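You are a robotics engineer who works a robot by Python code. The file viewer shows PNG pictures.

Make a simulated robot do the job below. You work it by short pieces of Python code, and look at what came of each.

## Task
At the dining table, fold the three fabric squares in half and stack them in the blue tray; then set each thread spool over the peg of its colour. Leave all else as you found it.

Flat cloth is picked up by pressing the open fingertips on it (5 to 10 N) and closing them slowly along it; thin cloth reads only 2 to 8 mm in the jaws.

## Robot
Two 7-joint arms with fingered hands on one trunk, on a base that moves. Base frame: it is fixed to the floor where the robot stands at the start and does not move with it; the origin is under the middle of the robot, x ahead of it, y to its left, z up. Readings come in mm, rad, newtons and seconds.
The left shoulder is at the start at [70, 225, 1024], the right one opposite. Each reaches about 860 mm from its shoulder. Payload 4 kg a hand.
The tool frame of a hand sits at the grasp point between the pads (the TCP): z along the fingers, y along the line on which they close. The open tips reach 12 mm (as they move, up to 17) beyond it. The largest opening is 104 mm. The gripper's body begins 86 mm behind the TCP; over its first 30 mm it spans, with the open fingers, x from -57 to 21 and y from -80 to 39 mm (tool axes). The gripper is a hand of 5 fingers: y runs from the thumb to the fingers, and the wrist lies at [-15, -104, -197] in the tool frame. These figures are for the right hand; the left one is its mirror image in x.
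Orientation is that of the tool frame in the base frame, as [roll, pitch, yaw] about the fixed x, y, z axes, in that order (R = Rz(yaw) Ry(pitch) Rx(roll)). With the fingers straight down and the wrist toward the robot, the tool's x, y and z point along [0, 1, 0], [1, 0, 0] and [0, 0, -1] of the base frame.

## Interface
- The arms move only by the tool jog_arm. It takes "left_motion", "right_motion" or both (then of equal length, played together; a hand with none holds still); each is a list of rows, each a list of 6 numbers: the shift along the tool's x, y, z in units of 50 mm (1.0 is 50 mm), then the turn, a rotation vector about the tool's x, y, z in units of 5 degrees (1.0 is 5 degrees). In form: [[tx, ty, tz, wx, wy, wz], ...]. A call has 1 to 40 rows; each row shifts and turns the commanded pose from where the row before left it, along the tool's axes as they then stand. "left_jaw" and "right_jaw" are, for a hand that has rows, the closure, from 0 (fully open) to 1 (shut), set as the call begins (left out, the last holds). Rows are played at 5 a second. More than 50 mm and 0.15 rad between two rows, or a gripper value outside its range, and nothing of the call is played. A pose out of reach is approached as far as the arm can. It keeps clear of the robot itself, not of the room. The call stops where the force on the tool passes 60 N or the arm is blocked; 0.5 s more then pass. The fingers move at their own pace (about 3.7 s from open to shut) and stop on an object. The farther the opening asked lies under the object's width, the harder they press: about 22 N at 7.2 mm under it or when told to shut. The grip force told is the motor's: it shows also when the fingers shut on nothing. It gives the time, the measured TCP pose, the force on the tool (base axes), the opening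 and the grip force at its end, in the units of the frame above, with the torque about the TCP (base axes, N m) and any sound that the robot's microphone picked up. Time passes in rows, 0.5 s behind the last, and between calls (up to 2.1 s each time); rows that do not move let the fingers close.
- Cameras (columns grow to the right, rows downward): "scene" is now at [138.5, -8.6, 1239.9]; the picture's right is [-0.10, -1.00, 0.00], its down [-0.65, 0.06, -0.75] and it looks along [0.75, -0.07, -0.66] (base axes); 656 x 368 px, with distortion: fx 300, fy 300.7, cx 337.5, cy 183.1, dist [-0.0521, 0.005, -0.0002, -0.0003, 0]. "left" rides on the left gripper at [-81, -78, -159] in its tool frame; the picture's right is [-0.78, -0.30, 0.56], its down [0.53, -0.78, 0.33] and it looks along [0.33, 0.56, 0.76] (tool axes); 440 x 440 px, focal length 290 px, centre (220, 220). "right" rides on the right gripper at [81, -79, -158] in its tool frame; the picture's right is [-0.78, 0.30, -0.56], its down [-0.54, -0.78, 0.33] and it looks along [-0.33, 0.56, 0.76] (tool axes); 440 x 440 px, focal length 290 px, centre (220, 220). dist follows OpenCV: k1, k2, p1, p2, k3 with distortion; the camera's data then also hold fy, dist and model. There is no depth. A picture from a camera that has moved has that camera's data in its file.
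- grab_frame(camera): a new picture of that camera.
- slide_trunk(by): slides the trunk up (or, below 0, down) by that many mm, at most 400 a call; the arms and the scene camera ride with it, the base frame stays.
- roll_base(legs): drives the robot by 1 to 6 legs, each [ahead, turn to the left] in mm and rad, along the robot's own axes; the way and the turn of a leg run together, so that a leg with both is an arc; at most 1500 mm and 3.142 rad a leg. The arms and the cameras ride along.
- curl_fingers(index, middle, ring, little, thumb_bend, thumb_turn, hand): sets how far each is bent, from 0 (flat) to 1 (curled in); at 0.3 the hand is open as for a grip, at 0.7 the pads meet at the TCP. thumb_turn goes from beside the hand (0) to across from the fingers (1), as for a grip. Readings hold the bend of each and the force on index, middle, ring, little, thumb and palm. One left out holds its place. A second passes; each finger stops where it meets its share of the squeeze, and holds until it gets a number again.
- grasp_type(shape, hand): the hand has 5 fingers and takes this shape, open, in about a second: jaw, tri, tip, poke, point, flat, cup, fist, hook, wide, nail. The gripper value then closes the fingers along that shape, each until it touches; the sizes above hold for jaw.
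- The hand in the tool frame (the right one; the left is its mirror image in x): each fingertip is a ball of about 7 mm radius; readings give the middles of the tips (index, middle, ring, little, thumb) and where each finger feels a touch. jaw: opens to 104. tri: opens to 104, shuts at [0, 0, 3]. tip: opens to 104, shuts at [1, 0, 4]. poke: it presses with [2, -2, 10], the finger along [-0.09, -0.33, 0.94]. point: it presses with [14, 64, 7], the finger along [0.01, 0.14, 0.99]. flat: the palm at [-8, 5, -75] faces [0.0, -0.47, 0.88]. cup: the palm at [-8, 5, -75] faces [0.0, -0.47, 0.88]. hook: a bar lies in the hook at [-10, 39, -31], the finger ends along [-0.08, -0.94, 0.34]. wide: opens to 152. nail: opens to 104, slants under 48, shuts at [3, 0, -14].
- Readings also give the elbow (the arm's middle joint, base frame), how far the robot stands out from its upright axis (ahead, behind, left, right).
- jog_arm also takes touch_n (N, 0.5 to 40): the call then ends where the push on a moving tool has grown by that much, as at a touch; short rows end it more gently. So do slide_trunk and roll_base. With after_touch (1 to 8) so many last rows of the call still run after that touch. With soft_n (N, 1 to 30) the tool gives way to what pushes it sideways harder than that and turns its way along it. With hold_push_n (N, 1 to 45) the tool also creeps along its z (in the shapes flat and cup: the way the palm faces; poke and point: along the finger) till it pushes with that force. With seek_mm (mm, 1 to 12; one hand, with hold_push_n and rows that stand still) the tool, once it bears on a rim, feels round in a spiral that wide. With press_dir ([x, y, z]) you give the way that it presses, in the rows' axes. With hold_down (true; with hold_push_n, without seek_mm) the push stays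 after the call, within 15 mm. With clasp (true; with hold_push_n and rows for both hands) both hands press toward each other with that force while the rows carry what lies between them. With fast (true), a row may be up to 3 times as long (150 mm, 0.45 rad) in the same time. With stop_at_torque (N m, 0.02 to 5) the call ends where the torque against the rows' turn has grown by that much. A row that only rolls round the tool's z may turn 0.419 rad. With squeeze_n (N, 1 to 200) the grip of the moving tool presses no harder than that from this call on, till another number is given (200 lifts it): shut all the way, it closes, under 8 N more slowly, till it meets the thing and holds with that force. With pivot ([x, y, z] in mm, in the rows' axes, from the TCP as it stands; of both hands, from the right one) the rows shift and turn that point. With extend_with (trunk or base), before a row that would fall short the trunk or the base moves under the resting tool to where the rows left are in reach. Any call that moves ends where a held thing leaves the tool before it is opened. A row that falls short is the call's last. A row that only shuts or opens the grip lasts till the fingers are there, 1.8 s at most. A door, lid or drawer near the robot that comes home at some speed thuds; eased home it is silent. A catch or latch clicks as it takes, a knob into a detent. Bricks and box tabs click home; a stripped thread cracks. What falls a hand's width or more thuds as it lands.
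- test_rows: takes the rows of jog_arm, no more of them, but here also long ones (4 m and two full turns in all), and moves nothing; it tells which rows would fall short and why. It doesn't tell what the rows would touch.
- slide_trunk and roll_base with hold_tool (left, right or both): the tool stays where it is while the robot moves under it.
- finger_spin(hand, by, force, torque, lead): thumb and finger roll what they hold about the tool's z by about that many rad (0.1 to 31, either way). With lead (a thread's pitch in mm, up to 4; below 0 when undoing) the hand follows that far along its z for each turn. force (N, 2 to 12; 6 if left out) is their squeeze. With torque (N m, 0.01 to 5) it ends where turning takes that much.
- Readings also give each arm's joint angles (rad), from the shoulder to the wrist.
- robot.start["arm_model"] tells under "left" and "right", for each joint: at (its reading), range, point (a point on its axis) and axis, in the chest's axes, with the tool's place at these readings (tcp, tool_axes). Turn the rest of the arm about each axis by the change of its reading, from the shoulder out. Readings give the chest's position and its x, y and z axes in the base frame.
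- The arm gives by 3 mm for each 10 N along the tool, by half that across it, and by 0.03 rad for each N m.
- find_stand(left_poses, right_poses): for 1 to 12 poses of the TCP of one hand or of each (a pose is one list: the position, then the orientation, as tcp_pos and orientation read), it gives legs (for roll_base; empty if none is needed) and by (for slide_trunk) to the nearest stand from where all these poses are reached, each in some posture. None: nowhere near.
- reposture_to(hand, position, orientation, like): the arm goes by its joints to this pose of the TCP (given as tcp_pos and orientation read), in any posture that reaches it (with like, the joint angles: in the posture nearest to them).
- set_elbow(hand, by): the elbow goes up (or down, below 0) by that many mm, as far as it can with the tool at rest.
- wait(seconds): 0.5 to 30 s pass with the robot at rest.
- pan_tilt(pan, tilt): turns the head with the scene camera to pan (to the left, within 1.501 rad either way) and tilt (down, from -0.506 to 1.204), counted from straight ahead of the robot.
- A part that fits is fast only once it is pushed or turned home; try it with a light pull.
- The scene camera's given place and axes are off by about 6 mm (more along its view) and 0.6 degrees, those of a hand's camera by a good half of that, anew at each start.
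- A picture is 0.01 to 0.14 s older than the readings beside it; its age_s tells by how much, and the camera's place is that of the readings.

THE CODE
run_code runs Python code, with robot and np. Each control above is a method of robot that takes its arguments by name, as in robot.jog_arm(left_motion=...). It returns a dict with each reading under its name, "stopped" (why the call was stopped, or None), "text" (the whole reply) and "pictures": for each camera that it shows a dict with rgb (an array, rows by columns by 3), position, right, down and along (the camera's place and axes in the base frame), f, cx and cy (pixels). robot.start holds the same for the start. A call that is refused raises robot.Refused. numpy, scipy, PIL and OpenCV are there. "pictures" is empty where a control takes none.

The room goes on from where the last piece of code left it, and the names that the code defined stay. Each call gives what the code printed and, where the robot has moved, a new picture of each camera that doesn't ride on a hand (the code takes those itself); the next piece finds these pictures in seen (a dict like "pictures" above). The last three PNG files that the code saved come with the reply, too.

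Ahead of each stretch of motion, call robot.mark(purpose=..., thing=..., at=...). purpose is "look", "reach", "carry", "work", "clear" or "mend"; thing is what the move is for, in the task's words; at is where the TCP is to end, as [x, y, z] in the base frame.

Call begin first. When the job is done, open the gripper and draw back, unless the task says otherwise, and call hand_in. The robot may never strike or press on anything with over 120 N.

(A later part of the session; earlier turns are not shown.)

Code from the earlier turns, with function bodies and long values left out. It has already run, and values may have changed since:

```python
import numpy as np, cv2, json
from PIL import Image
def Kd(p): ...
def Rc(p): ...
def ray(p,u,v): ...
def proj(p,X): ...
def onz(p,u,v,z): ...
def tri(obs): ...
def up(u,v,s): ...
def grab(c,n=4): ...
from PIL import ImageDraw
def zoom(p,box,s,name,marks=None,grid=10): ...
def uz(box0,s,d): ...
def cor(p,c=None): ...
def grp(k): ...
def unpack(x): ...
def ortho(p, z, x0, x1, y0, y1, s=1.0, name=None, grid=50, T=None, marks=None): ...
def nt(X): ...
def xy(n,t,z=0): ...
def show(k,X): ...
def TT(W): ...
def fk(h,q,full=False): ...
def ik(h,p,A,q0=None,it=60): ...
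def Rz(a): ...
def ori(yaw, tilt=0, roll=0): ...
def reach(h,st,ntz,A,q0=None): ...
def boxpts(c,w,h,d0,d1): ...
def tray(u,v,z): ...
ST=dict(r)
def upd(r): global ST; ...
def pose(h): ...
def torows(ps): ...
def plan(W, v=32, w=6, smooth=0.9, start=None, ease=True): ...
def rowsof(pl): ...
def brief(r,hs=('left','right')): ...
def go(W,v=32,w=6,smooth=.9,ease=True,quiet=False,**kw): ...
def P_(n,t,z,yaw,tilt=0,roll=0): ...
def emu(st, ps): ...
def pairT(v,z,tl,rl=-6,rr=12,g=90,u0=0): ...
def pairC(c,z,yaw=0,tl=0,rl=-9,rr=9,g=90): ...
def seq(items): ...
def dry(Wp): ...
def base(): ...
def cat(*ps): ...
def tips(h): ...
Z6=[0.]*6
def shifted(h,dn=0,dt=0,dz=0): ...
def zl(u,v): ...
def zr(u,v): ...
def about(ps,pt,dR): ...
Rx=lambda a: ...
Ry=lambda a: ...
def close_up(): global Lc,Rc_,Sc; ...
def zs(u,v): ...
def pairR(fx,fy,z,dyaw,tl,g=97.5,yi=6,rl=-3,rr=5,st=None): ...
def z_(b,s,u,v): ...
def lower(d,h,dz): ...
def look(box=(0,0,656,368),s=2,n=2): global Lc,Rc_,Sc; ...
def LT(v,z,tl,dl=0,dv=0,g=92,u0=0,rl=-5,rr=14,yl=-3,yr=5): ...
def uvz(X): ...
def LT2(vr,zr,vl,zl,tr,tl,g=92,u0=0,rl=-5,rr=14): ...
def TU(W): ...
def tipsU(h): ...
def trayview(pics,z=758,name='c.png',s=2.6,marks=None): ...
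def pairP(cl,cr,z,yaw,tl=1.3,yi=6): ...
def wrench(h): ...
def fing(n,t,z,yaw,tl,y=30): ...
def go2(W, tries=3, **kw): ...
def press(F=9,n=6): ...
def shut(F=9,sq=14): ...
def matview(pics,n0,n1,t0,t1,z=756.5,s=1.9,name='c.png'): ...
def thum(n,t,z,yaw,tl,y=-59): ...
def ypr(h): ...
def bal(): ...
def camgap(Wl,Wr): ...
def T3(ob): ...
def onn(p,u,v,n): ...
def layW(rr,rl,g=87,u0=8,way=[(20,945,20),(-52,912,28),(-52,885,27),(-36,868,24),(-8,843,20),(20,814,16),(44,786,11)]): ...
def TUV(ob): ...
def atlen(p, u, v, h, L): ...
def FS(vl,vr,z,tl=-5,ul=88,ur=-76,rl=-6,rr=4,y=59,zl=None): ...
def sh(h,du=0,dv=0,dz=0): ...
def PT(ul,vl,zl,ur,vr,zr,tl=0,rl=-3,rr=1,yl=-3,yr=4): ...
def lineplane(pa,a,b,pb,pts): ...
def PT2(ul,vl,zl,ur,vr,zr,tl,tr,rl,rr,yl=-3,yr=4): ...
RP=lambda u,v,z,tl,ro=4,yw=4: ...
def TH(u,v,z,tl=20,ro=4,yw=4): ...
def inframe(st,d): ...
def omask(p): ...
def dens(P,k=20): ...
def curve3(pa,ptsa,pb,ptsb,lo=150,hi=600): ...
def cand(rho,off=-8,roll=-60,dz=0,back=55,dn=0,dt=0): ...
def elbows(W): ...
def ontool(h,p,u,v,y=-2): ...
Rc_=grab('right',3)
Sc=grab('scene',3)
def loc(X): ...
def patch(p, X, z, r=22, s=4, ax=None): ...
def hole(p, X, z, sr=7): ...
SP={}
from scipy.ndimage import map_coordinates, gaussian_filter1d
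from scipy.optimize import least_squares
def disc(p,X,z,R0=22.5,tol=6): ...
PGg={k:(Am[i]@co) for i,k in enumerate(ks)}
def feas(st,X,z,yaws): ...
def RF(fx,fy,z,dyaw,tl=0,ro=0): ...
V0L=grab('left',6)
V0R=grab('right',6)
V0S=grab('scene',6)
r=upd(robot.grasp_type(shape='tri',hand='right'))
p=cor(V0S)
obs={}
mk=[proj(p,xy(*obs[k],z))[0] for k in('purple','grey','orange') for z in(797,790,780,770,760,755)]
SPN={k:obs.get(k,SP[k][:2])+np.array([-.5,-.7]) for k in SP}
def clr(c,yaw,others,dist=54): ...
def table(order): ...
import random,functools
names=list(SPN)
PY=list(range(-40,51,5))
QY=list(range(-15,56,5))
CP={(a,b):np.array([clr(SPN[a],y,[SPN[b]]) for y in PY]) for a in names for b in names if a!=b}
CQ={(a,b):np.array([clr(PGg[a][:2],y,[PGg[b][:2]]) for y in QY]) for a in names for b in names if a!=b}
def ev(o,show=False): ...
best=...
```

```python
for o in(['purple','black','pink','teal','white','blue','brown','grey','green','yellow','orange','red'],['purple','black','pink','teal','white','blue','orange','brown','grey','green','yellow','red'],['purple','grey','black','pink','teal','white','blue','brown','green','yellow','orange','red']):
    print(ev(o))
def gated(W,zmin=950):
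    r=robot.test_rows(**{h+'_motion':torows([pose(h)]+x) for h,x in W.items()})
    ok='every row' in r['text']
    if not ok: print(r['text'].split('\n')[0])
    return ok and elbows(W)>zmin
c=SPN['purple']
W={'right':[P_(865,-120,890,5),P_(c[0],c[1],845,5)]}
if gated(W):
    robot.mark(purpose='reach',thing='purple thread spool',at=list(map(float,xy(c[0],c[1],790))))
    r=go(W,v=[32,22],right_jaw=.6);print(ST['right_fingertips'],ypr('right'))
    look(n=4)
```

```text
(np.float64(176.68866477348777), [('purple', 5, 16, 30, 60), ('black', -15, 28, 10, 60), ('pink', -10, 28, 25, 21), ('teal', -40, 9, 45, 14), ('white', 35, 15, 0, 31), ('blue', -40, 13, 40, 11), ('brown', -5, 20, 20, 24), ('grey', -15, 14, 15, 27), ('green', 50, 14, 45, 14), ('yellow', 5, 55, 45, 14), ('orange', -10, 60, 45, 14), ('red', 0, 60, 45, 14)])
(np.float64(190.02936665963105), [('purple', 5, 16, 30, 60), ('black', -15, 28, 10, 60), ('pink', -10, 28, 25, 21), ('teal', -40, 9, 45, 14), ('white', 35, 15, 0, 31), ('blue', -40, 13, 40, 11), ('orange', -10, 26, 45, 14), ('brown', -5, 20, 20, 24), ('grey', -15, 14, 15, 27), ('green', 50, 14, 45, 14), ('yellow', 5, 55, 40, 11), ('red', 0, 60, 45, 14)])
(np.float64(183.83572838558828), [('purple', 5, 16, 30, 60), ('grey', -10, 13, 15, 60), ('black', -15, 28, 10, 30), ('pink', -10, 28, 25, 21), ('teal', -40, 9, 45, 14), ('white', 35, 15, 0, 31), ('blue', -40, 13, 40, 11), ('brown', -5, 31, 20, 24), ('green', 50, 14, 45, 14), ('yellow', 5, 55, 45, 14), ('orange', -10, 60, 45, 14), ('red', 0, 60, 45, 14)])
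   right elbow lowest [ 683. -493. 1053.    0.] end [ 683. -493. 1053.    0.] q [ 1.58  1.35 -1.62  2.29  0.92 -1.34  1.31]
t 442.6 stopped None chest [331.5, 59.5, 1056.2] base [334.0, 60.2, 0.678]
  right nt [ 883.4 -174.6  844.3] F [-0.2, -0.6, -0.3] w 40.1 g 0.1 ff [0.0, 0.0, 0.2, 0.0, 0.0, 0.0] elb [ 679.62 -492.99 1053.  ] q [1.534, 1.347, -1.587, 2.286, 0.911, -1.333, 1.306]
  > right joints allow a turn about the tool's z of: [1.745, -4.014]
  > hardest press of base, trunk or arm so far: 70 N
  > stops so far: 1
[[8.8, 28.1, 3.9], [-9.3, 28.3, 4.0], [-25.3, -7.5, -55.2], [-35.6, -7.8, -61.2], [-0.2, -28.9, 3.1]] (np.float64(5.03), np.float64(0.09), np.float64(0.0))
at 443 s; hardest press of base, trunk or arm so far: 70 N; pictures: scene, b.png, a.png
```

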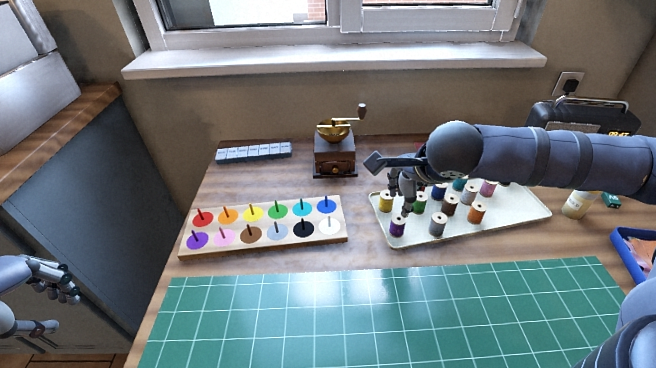

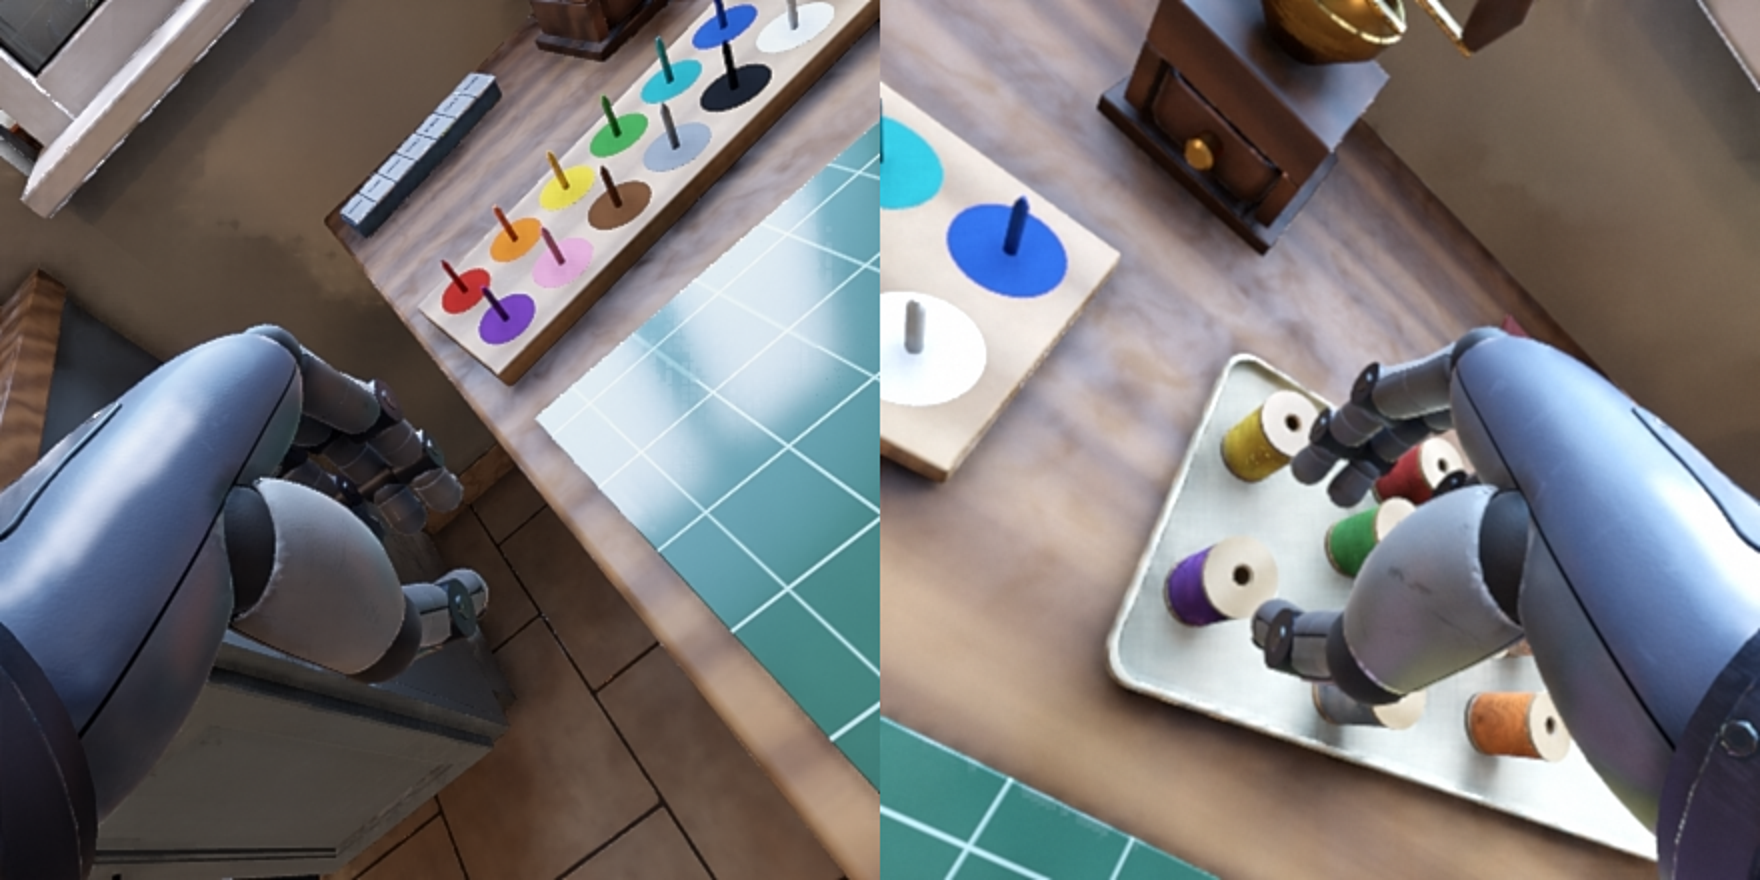

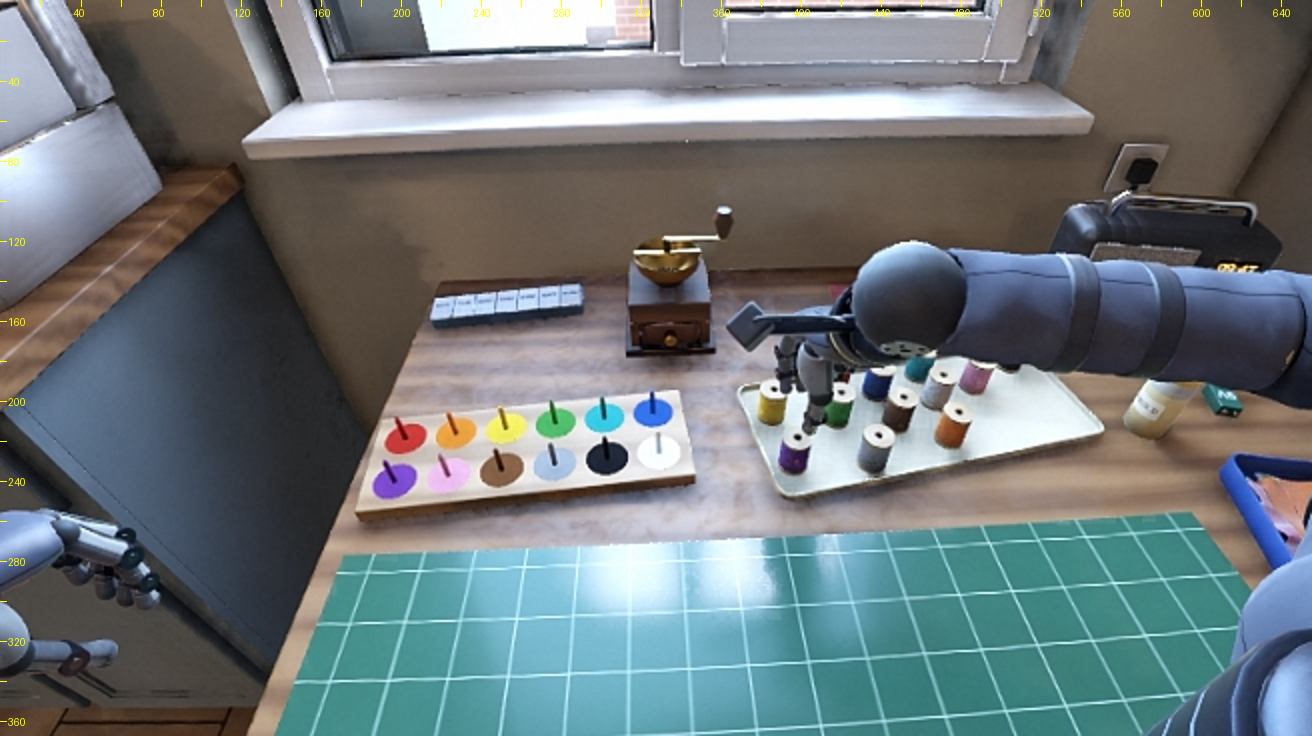

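```python
V1R=Rc_;p=cor(Rc_)
for k in SPN:
    h=hole(p,SPN[k],797)
    if h: print(k,h[0].round(1),(h[0]-SPN[k]).round(1),round(h[1],1))
print('blue disc',disc(p,PGg['blue'],768.7)[0]-PGg['blue'][:2])
h=hole(p,SPN['purple'],797);c=h[0]
def grasp_pose(c,yaw,z=790):
    A=ori(yaw);return xy(c[0],c[1],z)-A@np.array([-.25,.6,0]),A
def shutR(sq=8,n=3):
    for i in range(2):
        r=upd(robot.jog_arm(right_motion=[Z6]*n,right_jaw=1,squeeze_n=sq))
        if not r['stopped']: break
    print('shut t',r['time'],r['stopped'],'w',r['right_gripper_width'],'g',r['right_gripper_force'],'ff',r['right_finger forces'],'F',r['right_wrist_force'],np.array(r['right_fingertips'])[[0,1,4]].tolist(),[l for l in r['text'].split('\n') if 'sound' in l or 'heard' in l]);return r
if np.linalg.norm(c-SPN['purple'])<3:
    W={'right':[grasp_pose(c,5)]}
    r=go(W,v=16,smooth=.8)
    if not r['stopped']: shutR()
    look(box=(340,140,480,260),s=6,n=4)
```

```text
purple [ 882.  -172.8] [-1.7  1.5] 7.5
blue disc [-0.63  0.64]
t 443.9 stopped None chest [331.5, 59.4, 1056.2] base [334.0, 60.2, 0.678]
  right nt [ 881.1 -172.4  790.1] F [0.9, 0.5, -1.9] w 40.1 g 0.1 ff [0.0, 0.1, 0.1, 0.1, 0.0, 0.1] elb [ 685.27 -488.5  1038.  ] q [1.407, 1.325, -1.646, 2.267, 0.744, -1.248, 1.396]
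  > right joints allow a turn about the tool's z of: [1.745, -4.014]
  > hardest press of base, trunk or arm so far: 70 N
  > stops so far: 1
shut t 446.4 None w 0.0 g 3.1 ff [0.0, 0.1, 0.0, 0.1, 0.1, 0.0] F [1.5, 0.6, -1.8] [[8.6, 1.9, 4.1], [-8.1, 2.4, 3.7], [0.7, -5.8, 3.1]] []
at 446 s; hardest press of base, trunk or arm so far: 70 N; pictures: scene, b.png, a.png
```

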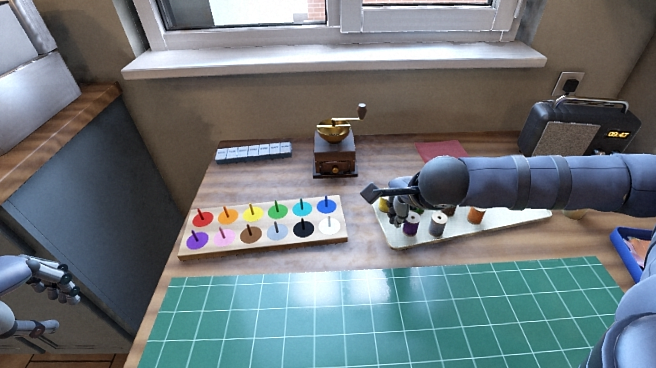

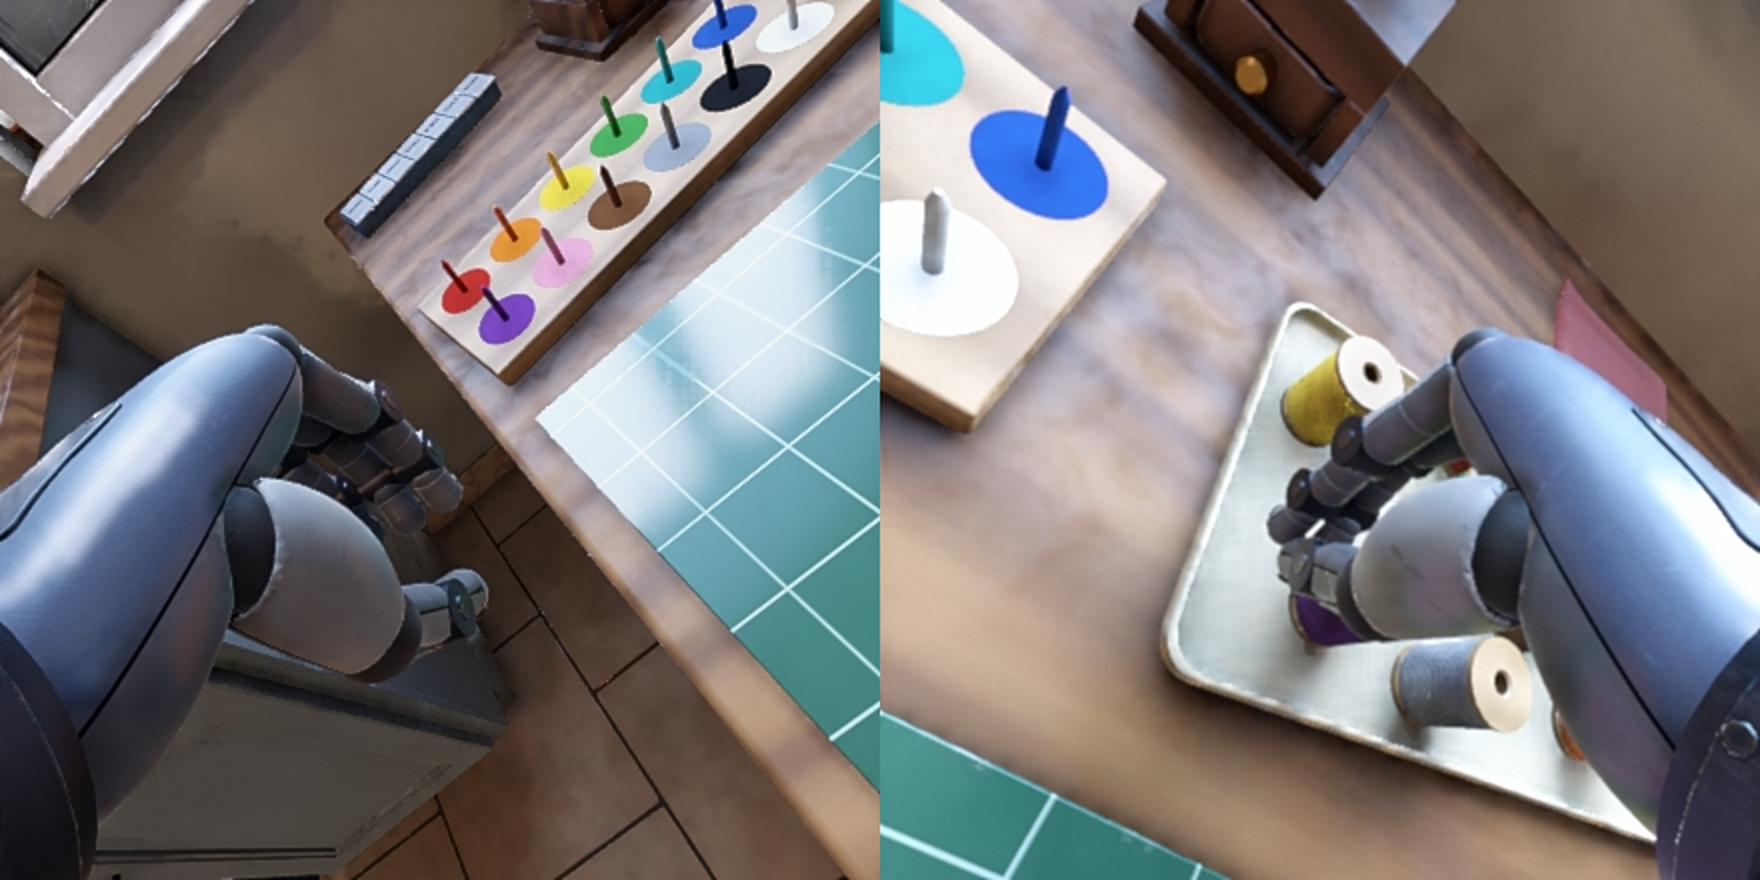

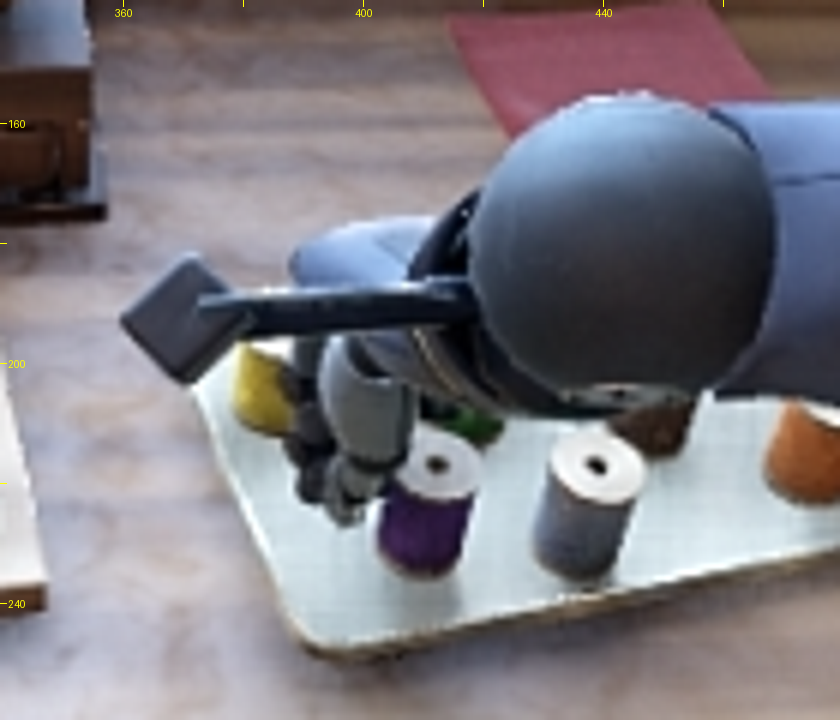

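```python
h=hole(cor(Sc),np.array([884,-203.]),797,9);print(h)
if h is None: c=nt(onz(cor(Sc),412.3,216.8,797))[:2]
else: c=h[0]
c=c+np.array([-2.2,.8]);print(c)
p0=nt(pose('right')[0])
W={'right':[P_(p0[0],p0[1]+2,818,5),grasp_pose(c,5,822)]}
robot.mark(purpose='mend',thing='purple thread spool',at=list(map(float,xy(c[0],c[1],790))))
r=go({'right':W['right'][:1]},v=16,smooth=.5,quiet=True)
r=go({'right':W['right'][1:]},v=7,smooth=.6,right_jaw=.6);print(ST['right_fingertips'])
look(box=(340,140,480,260),s=6,n=4)
h=hole(cor(Rc_),c,797);print(h)
ortho(Rc_,797,c[0]-30,c[0]+30,c[1]-30,c[1]+30,12,'c.png',T=TT,grid=5,marks=[np.r_[c,0]]);
```

```text
(array([ 885.83, -203.75]), np.float32(7.663228))
[ 883.63 -202.95]
t 448.9 stopped None chest [331.4, 59.3, 1056.2] base [334.0, 60.2, 0.678]
  right nt [ 882.8 -202.2  822.5] F [1.6, -1.3, 0.0] w 41.5 g 0.0 ff [0.0, 0.1, 0.0, 0.1, 0.0, 0.1] elb [ 656.7  -508.72 1048.  ] q [1.452, 1.433, -1.581, 2.288, 0.855, -1.248, 1.265]
  > right joints allow a turn about the tool's z of: [1.745, -4.014]
  > hardest press of base, trunk or arm so far: 70 N
  > stops so far: 1
[[8.1, 26.9, 3.5], [-8.8, 27.5, 4.0], [-24.9, -7.3, -55.9], [-37.1, -8.3, -61.8], [-0.2, -29.5, 2.3]]
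(array([ 884.4 , -203.34]), np.float32(7.5085797))
at 449 s; hardest press of base, trunk or arm so far: 70 N; pictures: scene, b.png, a.png, c.png
```

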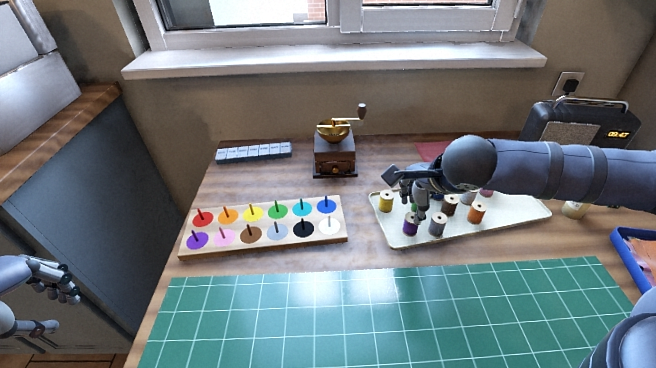

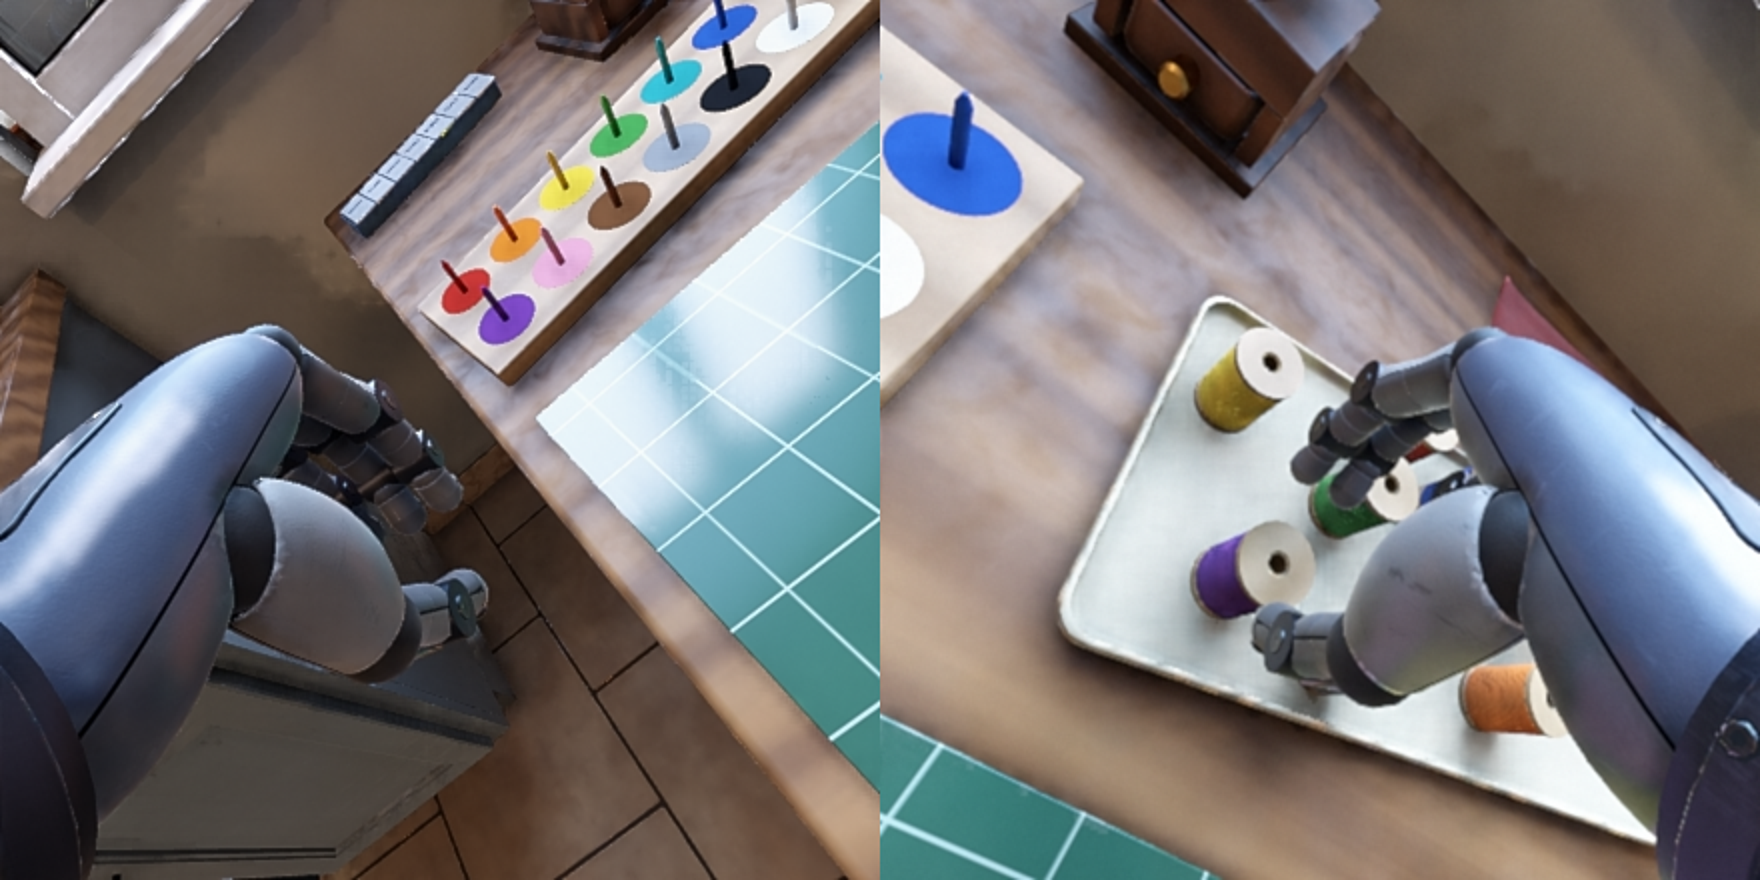

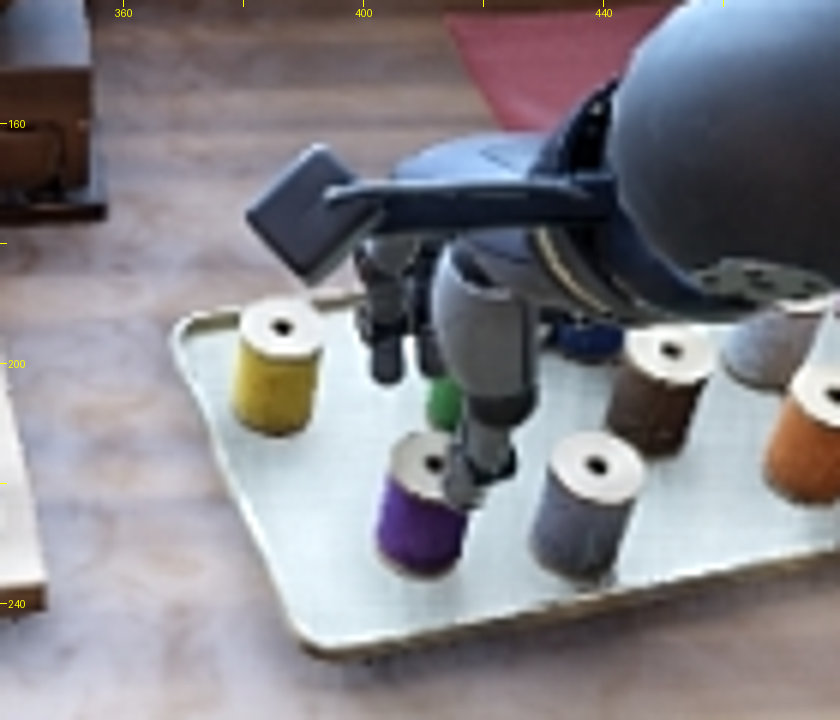

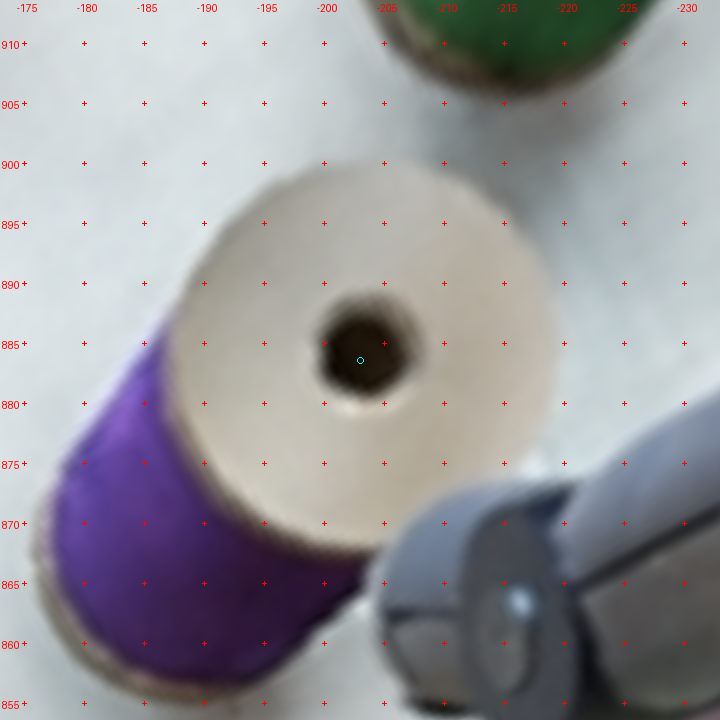

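```python
c=h[0]
def grasp_pose(c,yaw,z=789):
    A=ori(yaw);return xy(c[0],c[1],z)-A@np.array([-.3,0,0]),A
robot.mark(purpose='reach',thing='purple thread spool',at=list(map(float,grasp_pose(c,5)[0])))
r=go({'right':[grasp_pose(c,5)]},v=14,smooth=.7,quiet=True);print(nt(r['right_tcp_pos']),r['right_wrist_force'])
def rep(r): print('t',r['time'],r['stopped'],'nt',nt(r['right_tcp_pos']).round(1),'w',r['right_gripper_width'],'g',r['right_gripper_force'],'ff',r['right_finger forces'],'F',r['right_wrist_force'],np.array(r['right_fingertips'])[[0,1,4]].tolist(),[l for l in r['text'].split('\n') if l.split(':')[0] not in robot.start and not any(w in l for w in('so far','joints allow','mean force'))])
r=upd(robot.jog_arm(right_motion=[Z6]*3,right_jaw=1-26/104,squeeze_n=4));rep(r)
look(box=(340,140,480,260),s=6,n=4)
zoom(Rc_,(160,200,280,330),7,'c.png',grid=10);
```

```text
[ 884.82 -203.12  788.8 ] [0.0, 1.3, -1.1]
t 451.6 None nt [ 884.9 -202.9  789.3] w 27.9 g 4.1 ff [0.5, 2.0, 0.0, 0.0, 2.3, 0.0] F [-0.1, 0.7, -0.8] [[8.2, 19.5, 4.2], [-8.3, 20.6, 4.1], [-0.7, -19.8, 1.7]] ['right_touch: [[5.0, 15.0, 3.1], [-8.0, 16.4, 2.8], -, -, [-1.1, -12.9, 3.4]]']
at 452 s; hardest press of base, trunk or arm so far: 70 N; pictures: scene, b.png, a.png, c.png
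```

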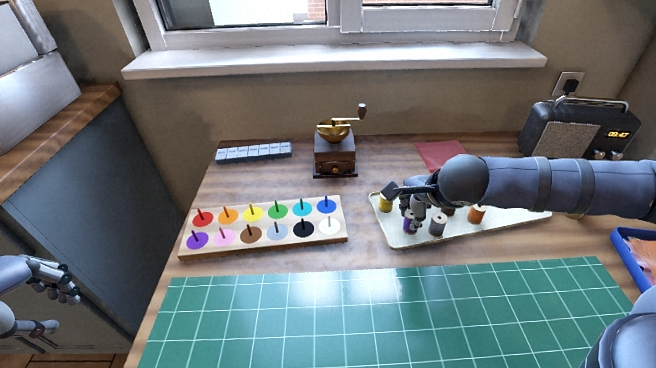

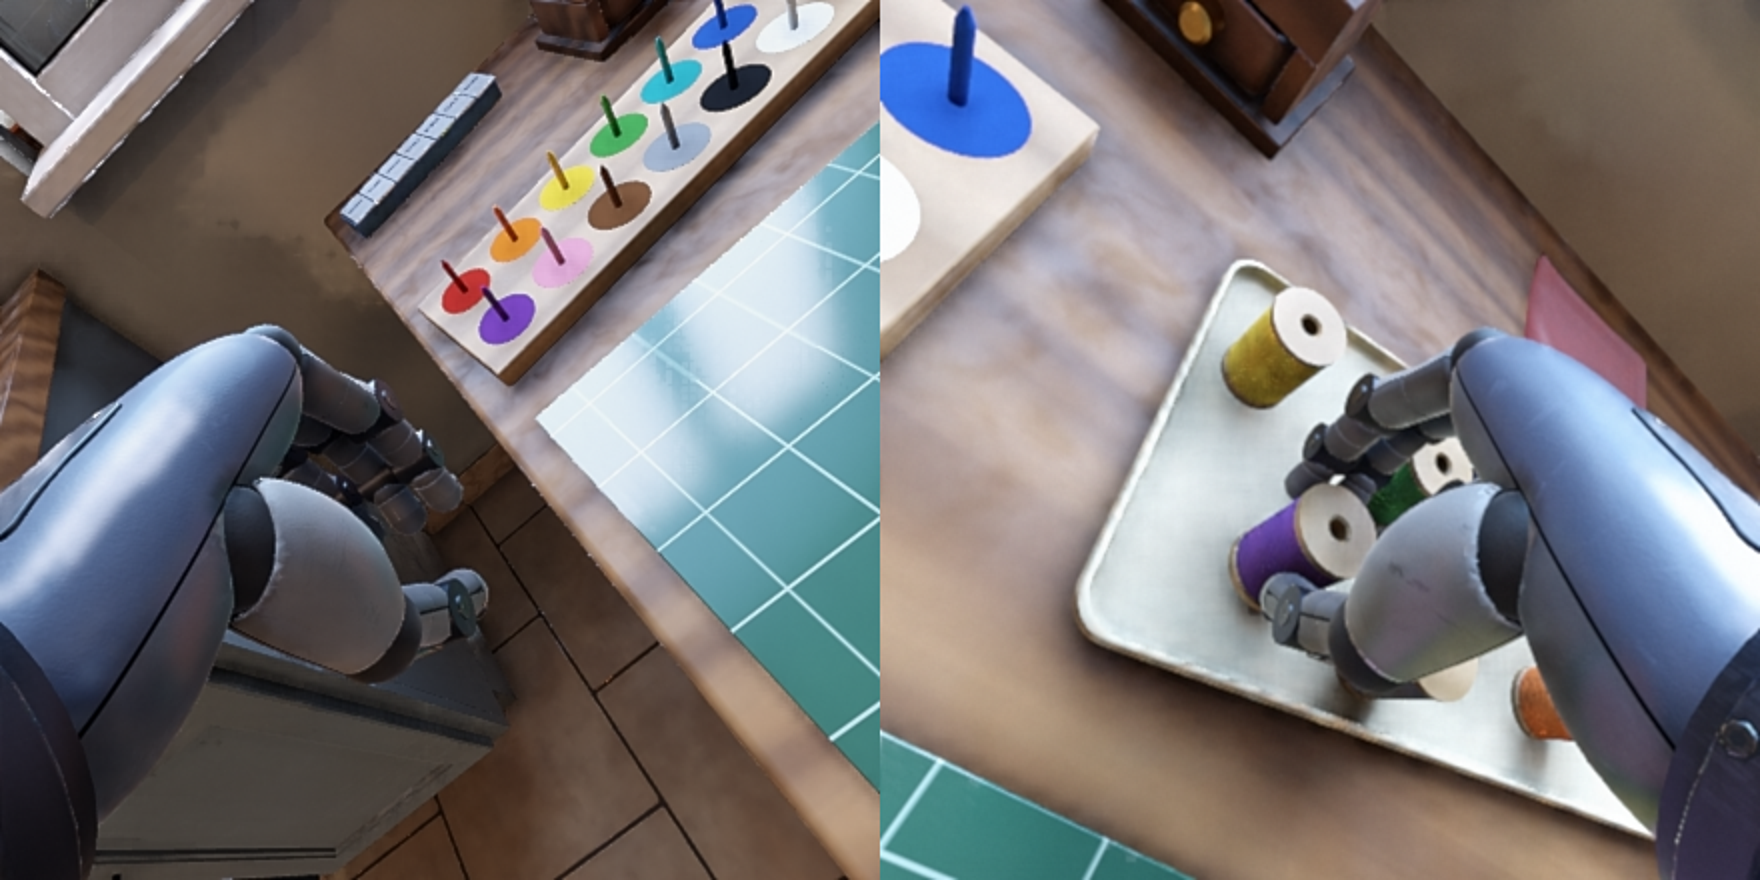

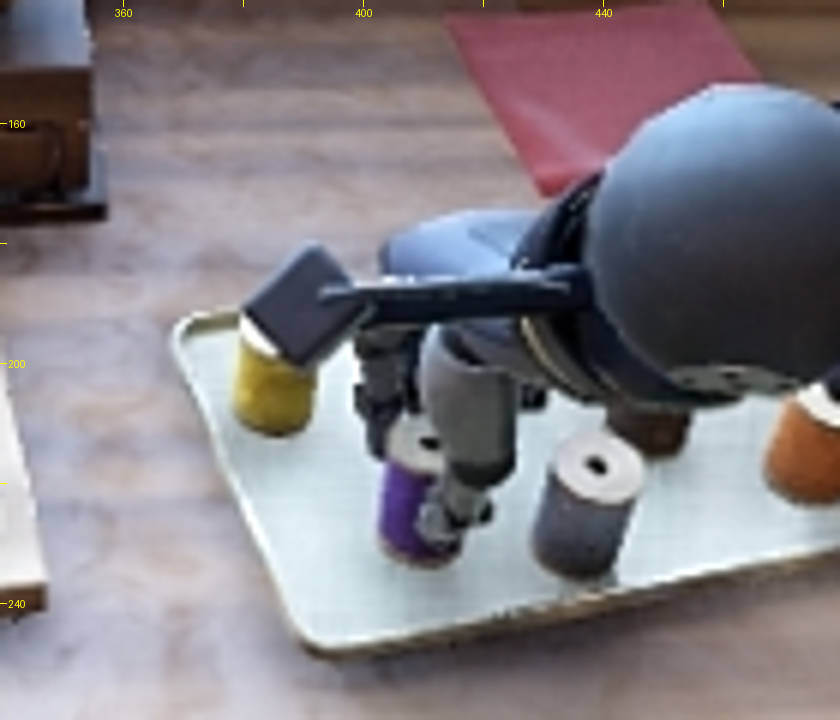

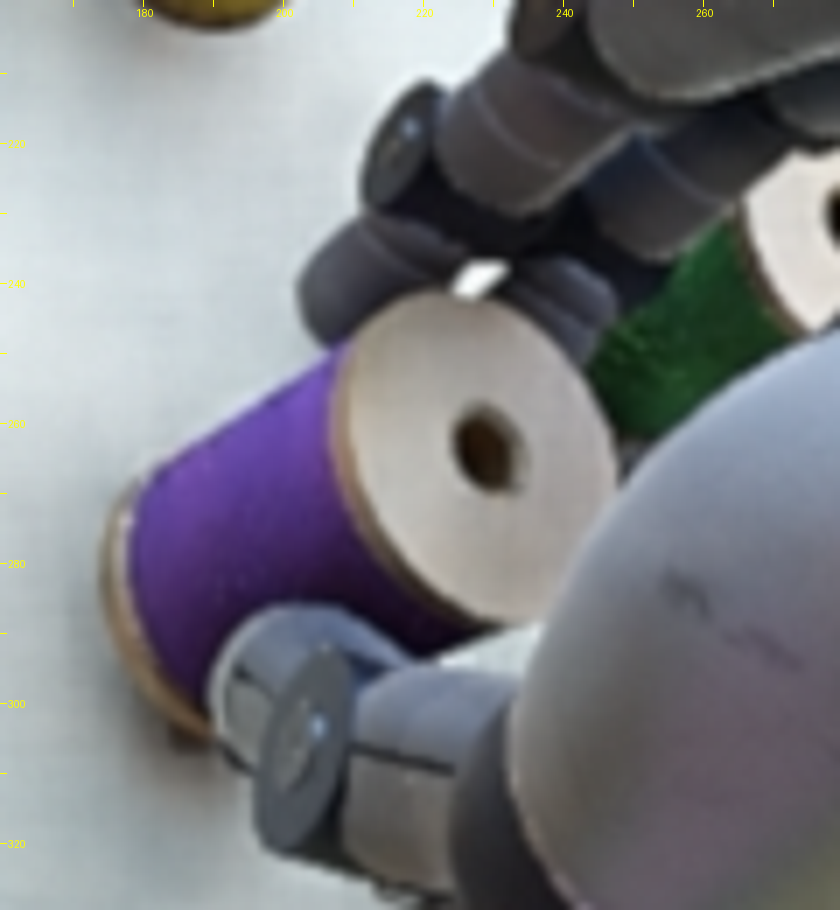

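```python
def circ(C,ax,r,n=120):
    ax=ax/np.linalg.norm(ax);e1=np.cross(ax,[0,1.,0]);e1/=np.linalg.norm(e1);e2=np.cross(ax,e1);a=np.linspace(0,2*np.pi,n,endpoint=False)
    return C+r*(np.outer(np.cos(a),e1)+np.outer(np.sin(a),e2))
def drawspool(p,C,ax,box,s,name,H=42):
    mk=np.r_[proj(p,circ(C,ax,16,36)),proj(p,circ(C+H*ax,ax,16,36)),proj(p,[C])]
    im=zoom(p,box,s,None,grid=10);d=ImageDraw.Draw(im)
    for m in mk:
        x=(m[0]-box[0]+.5)*s;y=(m[1]-box[1]+.5)*s;d.ellipse([x-1.5,y-1.5,x+1.5,y+1.5],fill=(255,0,0))
    if name: im.save(name)
    return im
p=cor(Rc_);ps=cor(Sc);P0,A=pose('right')
top=[(209.3,256),(212,246),(222,241.2),(232,243),(243,254),(247.5,267),(232,289),(222,284.5),(213,272)]
bot=[(173.8,281),(175,273),(178,268),(176.5,291),(183,300.5),(189,305.5)]
def res(x):
    C=P0+A@x[:3];ax=A@np.array([x[3],x[4],1]);ax/=np.linalg.norm(ax)
    a=proj(p,circ(C,ax,16,720));b=proj(p,circ(C+42*ax,ax,16,720))
    return np.r_[[np.min(np.linalg.norm(a-q,axis=1)) for q in top],[np.min(np.linalg.norm(b-q,axis=1)) for q in bot],2*(proj(p,[C])[0]-(229,263.7)),1.5*(proj(ps,[C])[0]-(411,213.3)-np.array([0,.3]))]
s=least_squares(res,[0,3,-9,0,-.1],diff_step=None,x_scale=[1,1,1,.02,.02],jac='3-point');print(s.x,np.degrees(s.x[3:]),np.abs(s.fun).max())
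C=P0+A@s.x[:3];ax=A@np.r_[s.x[3:],1];ax/=np.linalg.norm(ax);print('top',nt(C),'bottom',nt(C+42*ax),'lowest rim',circ(C+42*ax,ax,16)[:,2].min())
drawspool(p,C,ax,(160,220,270,320),8,'a.png');drawspool(ps,C,ax,(390,195,435,245),16,'b.png');
```

```text
[  0.74   4.99 -13.64   0.01  -0.16] [ 0.69 -9.18] 0.7301101303892481
top [ 889.77 -201.78  802.95] bottom [ 883.16 -201.79  761.47] lowest rim 758.9519144927195
at 452 s; hardest press of base, trunk or arm so far: 70 N; pictures: a.png, b.png
```

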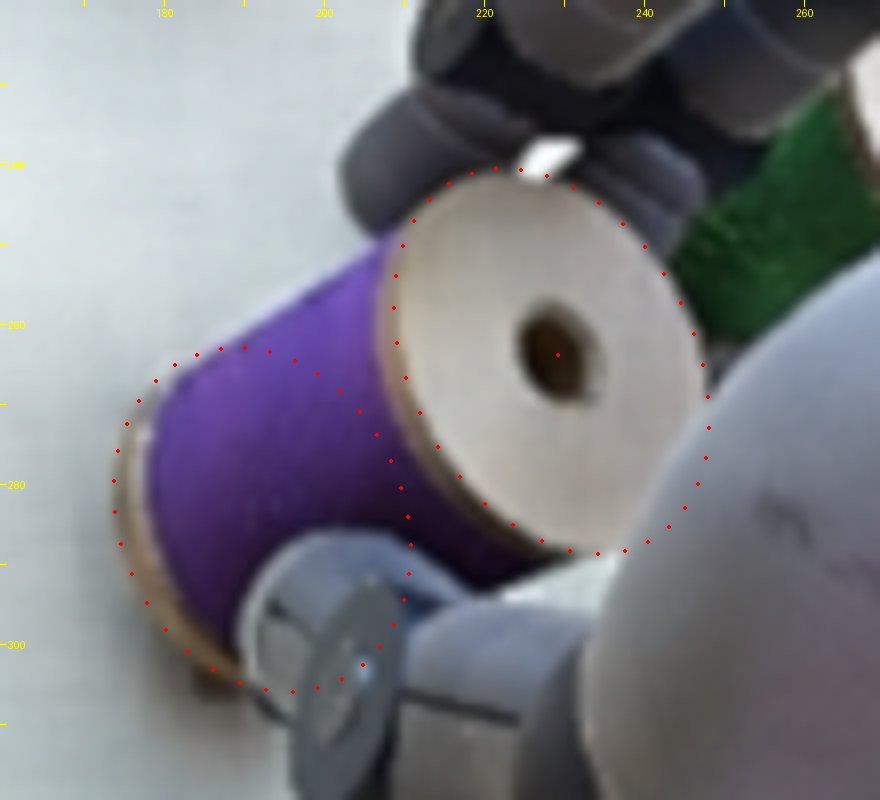

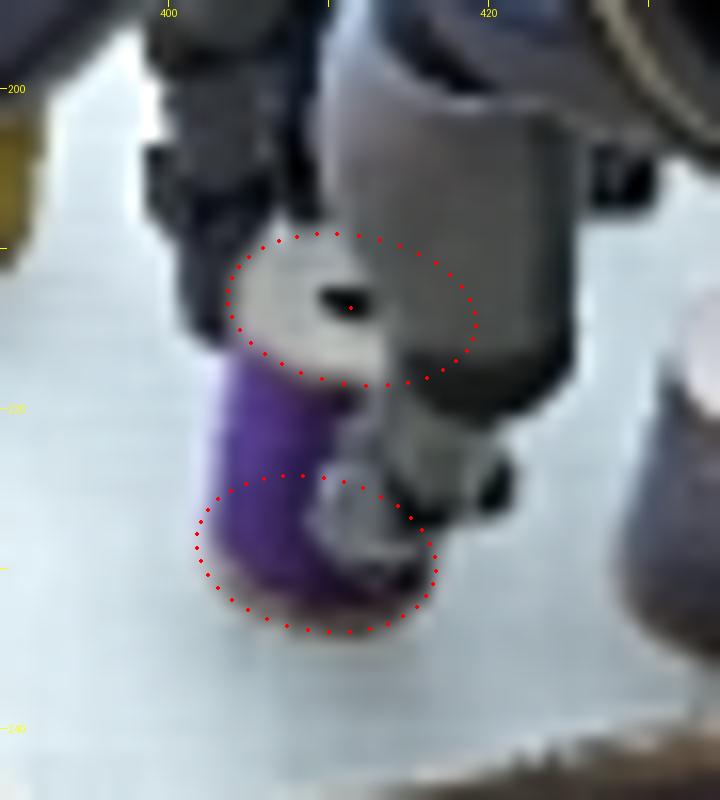

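```python
HS=42.
def model_pts(C,ax,o):
    # outline points and their 3D tangents: top rim, lower arc facing the camera, two side lines
    ax=ax/np.linalg.norm(ax);v=o-C;e1=v-ax*(v@ax);e1/=np.linalg.norm(e1);e2=np.cross(ax,e1)
    a=np.radians(np.arange(0,360,10));rad=np.outer(np.cos(a),e1)+np.outer(np.sin(a),e2);tan=np.cross(ax,rad)
    b=np.radians(np.arange(-75,76,7.5));rb=np.outer(np.cos(b),e1)+np.outer(np.sin(b),e2)
    hs=np.arange(6,38,4.)
    Pt=[C+16*rad,C+HS*ax+16*rb,C+np.outer(hs,ax)+15*e2,C+np.outer(hs,ax)-15*e2]
    N=[rad,rb,np.tile(e2,(len(hs),1)),np.tile(-e2,(len(hs),1))]
    Tn=[tan,np.cross(ax,rb),np.tile(ax,(len(hs),1)),np.tile(ax,(len(hs),1))]
    kind=np.concatenate([np.full(len(x),i) for i,x in enumerate(Pt)])
    return np.concatenate(Pt),np.concatenate(N),np.concatenate(Tn),kind
OCC=np.array([(189,300),(191,292),(196,287),(203,285),(211,288),(219,293),(236,290),(241,279),(248,267),(262,253),(280,243),(300,240),(300,340),(200,330),(195,312)],np.float32)
def fitspool(pics,x0,prior=None,rng=(4,2.5,1.5),show=True):
    # pics: corrected pictures, the right camera first; x=(top in tool, axis x,y)
    P0,A=pose('right');x=np.array(x0,float)
    def CA(x): ax=A@np.r_[x[3:],1];return P0+A@x[:3],ax/np.linalg.norm(ax)
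    tp=np.array(ST['right_fingertips']);yc=((tp[0,1]+tp[1,1])/2-17.7+tp[4,1]+22.1)/2
    for R_ in rng:
        C,ax=CA(x);obs=[]
        for j,p in enumerate(pics):
            Pm,Nm,Tm,kind=model_pts(C,ax,np.array(p['position']));uv=proj(p,Pm);tg=proj(p,Pm+Tm)-uv;tg/=np.linalg.norm(tg,axis=1)[:,None]
            nr=np.stack([tg[:,1],-tg[:,0]],1);nr*=np.sign(((proj(p,Pm+Nm)-uv)*nr).sum(1))[:,None]
            im=p['rgb'].astype(np.float32);ss=np.arange(-R_-1,R_+1.01,.25)*(1 if j==0 else .7)
            for i in range(len(uv)):
                if j==0 and cv2.pointPolygonTest(OCC,tuple(map(float,uv[i])),True)>-2.5: continue
                if j>0 and kind[i]==0: continue
                q=uv[i]+ss[:,None]*nr[i];pr=np.stack([map_coordinates(im[...,c],[q[:,1],q[:,0]],order=1,mode='nearest') for c in range(3)],1)
                gr=gaussian_filter1d(pr,2,axis=0,order=1)
                gm=-gr.mean(1)*1.7 if kind[i]==0 else np.linalg.norm(gr,axis=1)
                sc=gm*np.exp(-.5*(ss/(R_*1.0))**2);sc[:4]=0;sc[-4:]=0;k=sc.argmax()
                if gm[k]>2.2 and 4<k<len(ss)-5 and gm[k]>=gm[k-1]-.6 and gm[k]>=gm[k+1]-.6: obs.append((j,i,q[k],nr[i],min(1,gm[k]/6)))
        # hole
        p=pics[0];g_=p['rgb'].astype(float).mean(2);u0=proj(p,[C])[0];vv,uu=np.mgrid[:440,:440]
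        sm=cv2.GaussianBlur(g_,(0,0),2.5);m=np.hypot(uu-u0[0],vv-u0[1])<9;i=np.argmin(np.where(m,sm,1e9));u1=np.array([uu.ravel()[i],vv.ravel()[i]],float)
        for _ in range(2):
            d=np.hypot(uu-u1[0],vv-u1[1]);hi=np.median(g_[(d>9)&(d<12)]);w=np.clip((hi*.72-g_)/(hi*.2)+.5,0,1)*(d<8.5);u1=np.array([(w*uu).sum(),(w*vv).sum()])/w.sum()
        def res(x):
            C,ax=CA(x);U=[proj(p,model_pts(C,ax,np.array(p['position']))[0]) for p in pics]
            r=[w*((U[j][i]-q)@n) for j,i,q,n,w in obs]
            r+=list(2*(proj(pics[0],[C])[0]-u1)); r.append((x[1]+x[4]*(3-x[2])-yc)*.8)
            if prior is not None: r.append((x[2]-prior)*.3)
            return np.array(r)
        s=least_squares(res,x,x_scale=[1,1,1,.02,.02],loss='cauchy',f_scale=.5);x=s.x
    C,ax=CA(x);b=x[:3]+HS*np.r_[x[3:],1]/np.linalg.norm(np.r_[x[3:],1])
    print('  fit top',x[:3].round(1),'tilt',np.degrees(x[3:]).round(1),'bottom',b.round(1),'n',[sum(o[0]==j for o in obs) for j in range(len(pics))],'med',np.median(np.abs(s.fun)).round(2),'world bottom',nt(C+HS*ax).round(1),'lean',np.degrees(nt(ax)[:2]).round(1))
    if show:
        ims=[]
        for j,p in enumerate(pics):
            u=proj(p,[C+HS/2*ax])[0].astype(int);hw=65 if j==0 else 43;H_,W_=p['rgb'].shape[:2]
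            u=np.clip(u,hw,[W_-hw,H_-hw]);ims.append(np.array(drawspool(p,C,ax,(u[0]-hw,u[1]-hw,u[0]+hw,u[1]+hw),6 if j==0 else 9,None).resize((780,780))))
        Image.fromarray(np.hstack(ims)).save('c.png')
    return x
X0=np.array([0,2.5,-10,0,-.05])
xh=fitspool([cor(Rc_)],X0,rng=(6,4,2.5,1.5))
```

```text
fit top [-2.7  8.5 -7.5] tilt [-0.9 -6.5] bottom [-3.4  3.8 34.2] n [40] med 0.18 world bottom [ 889.1 -205.9  755.1] lean [-6.2 -1.3]
at 452 s; hardest press of base, trunk or arm so far: 70 N; pictures: c.png
```

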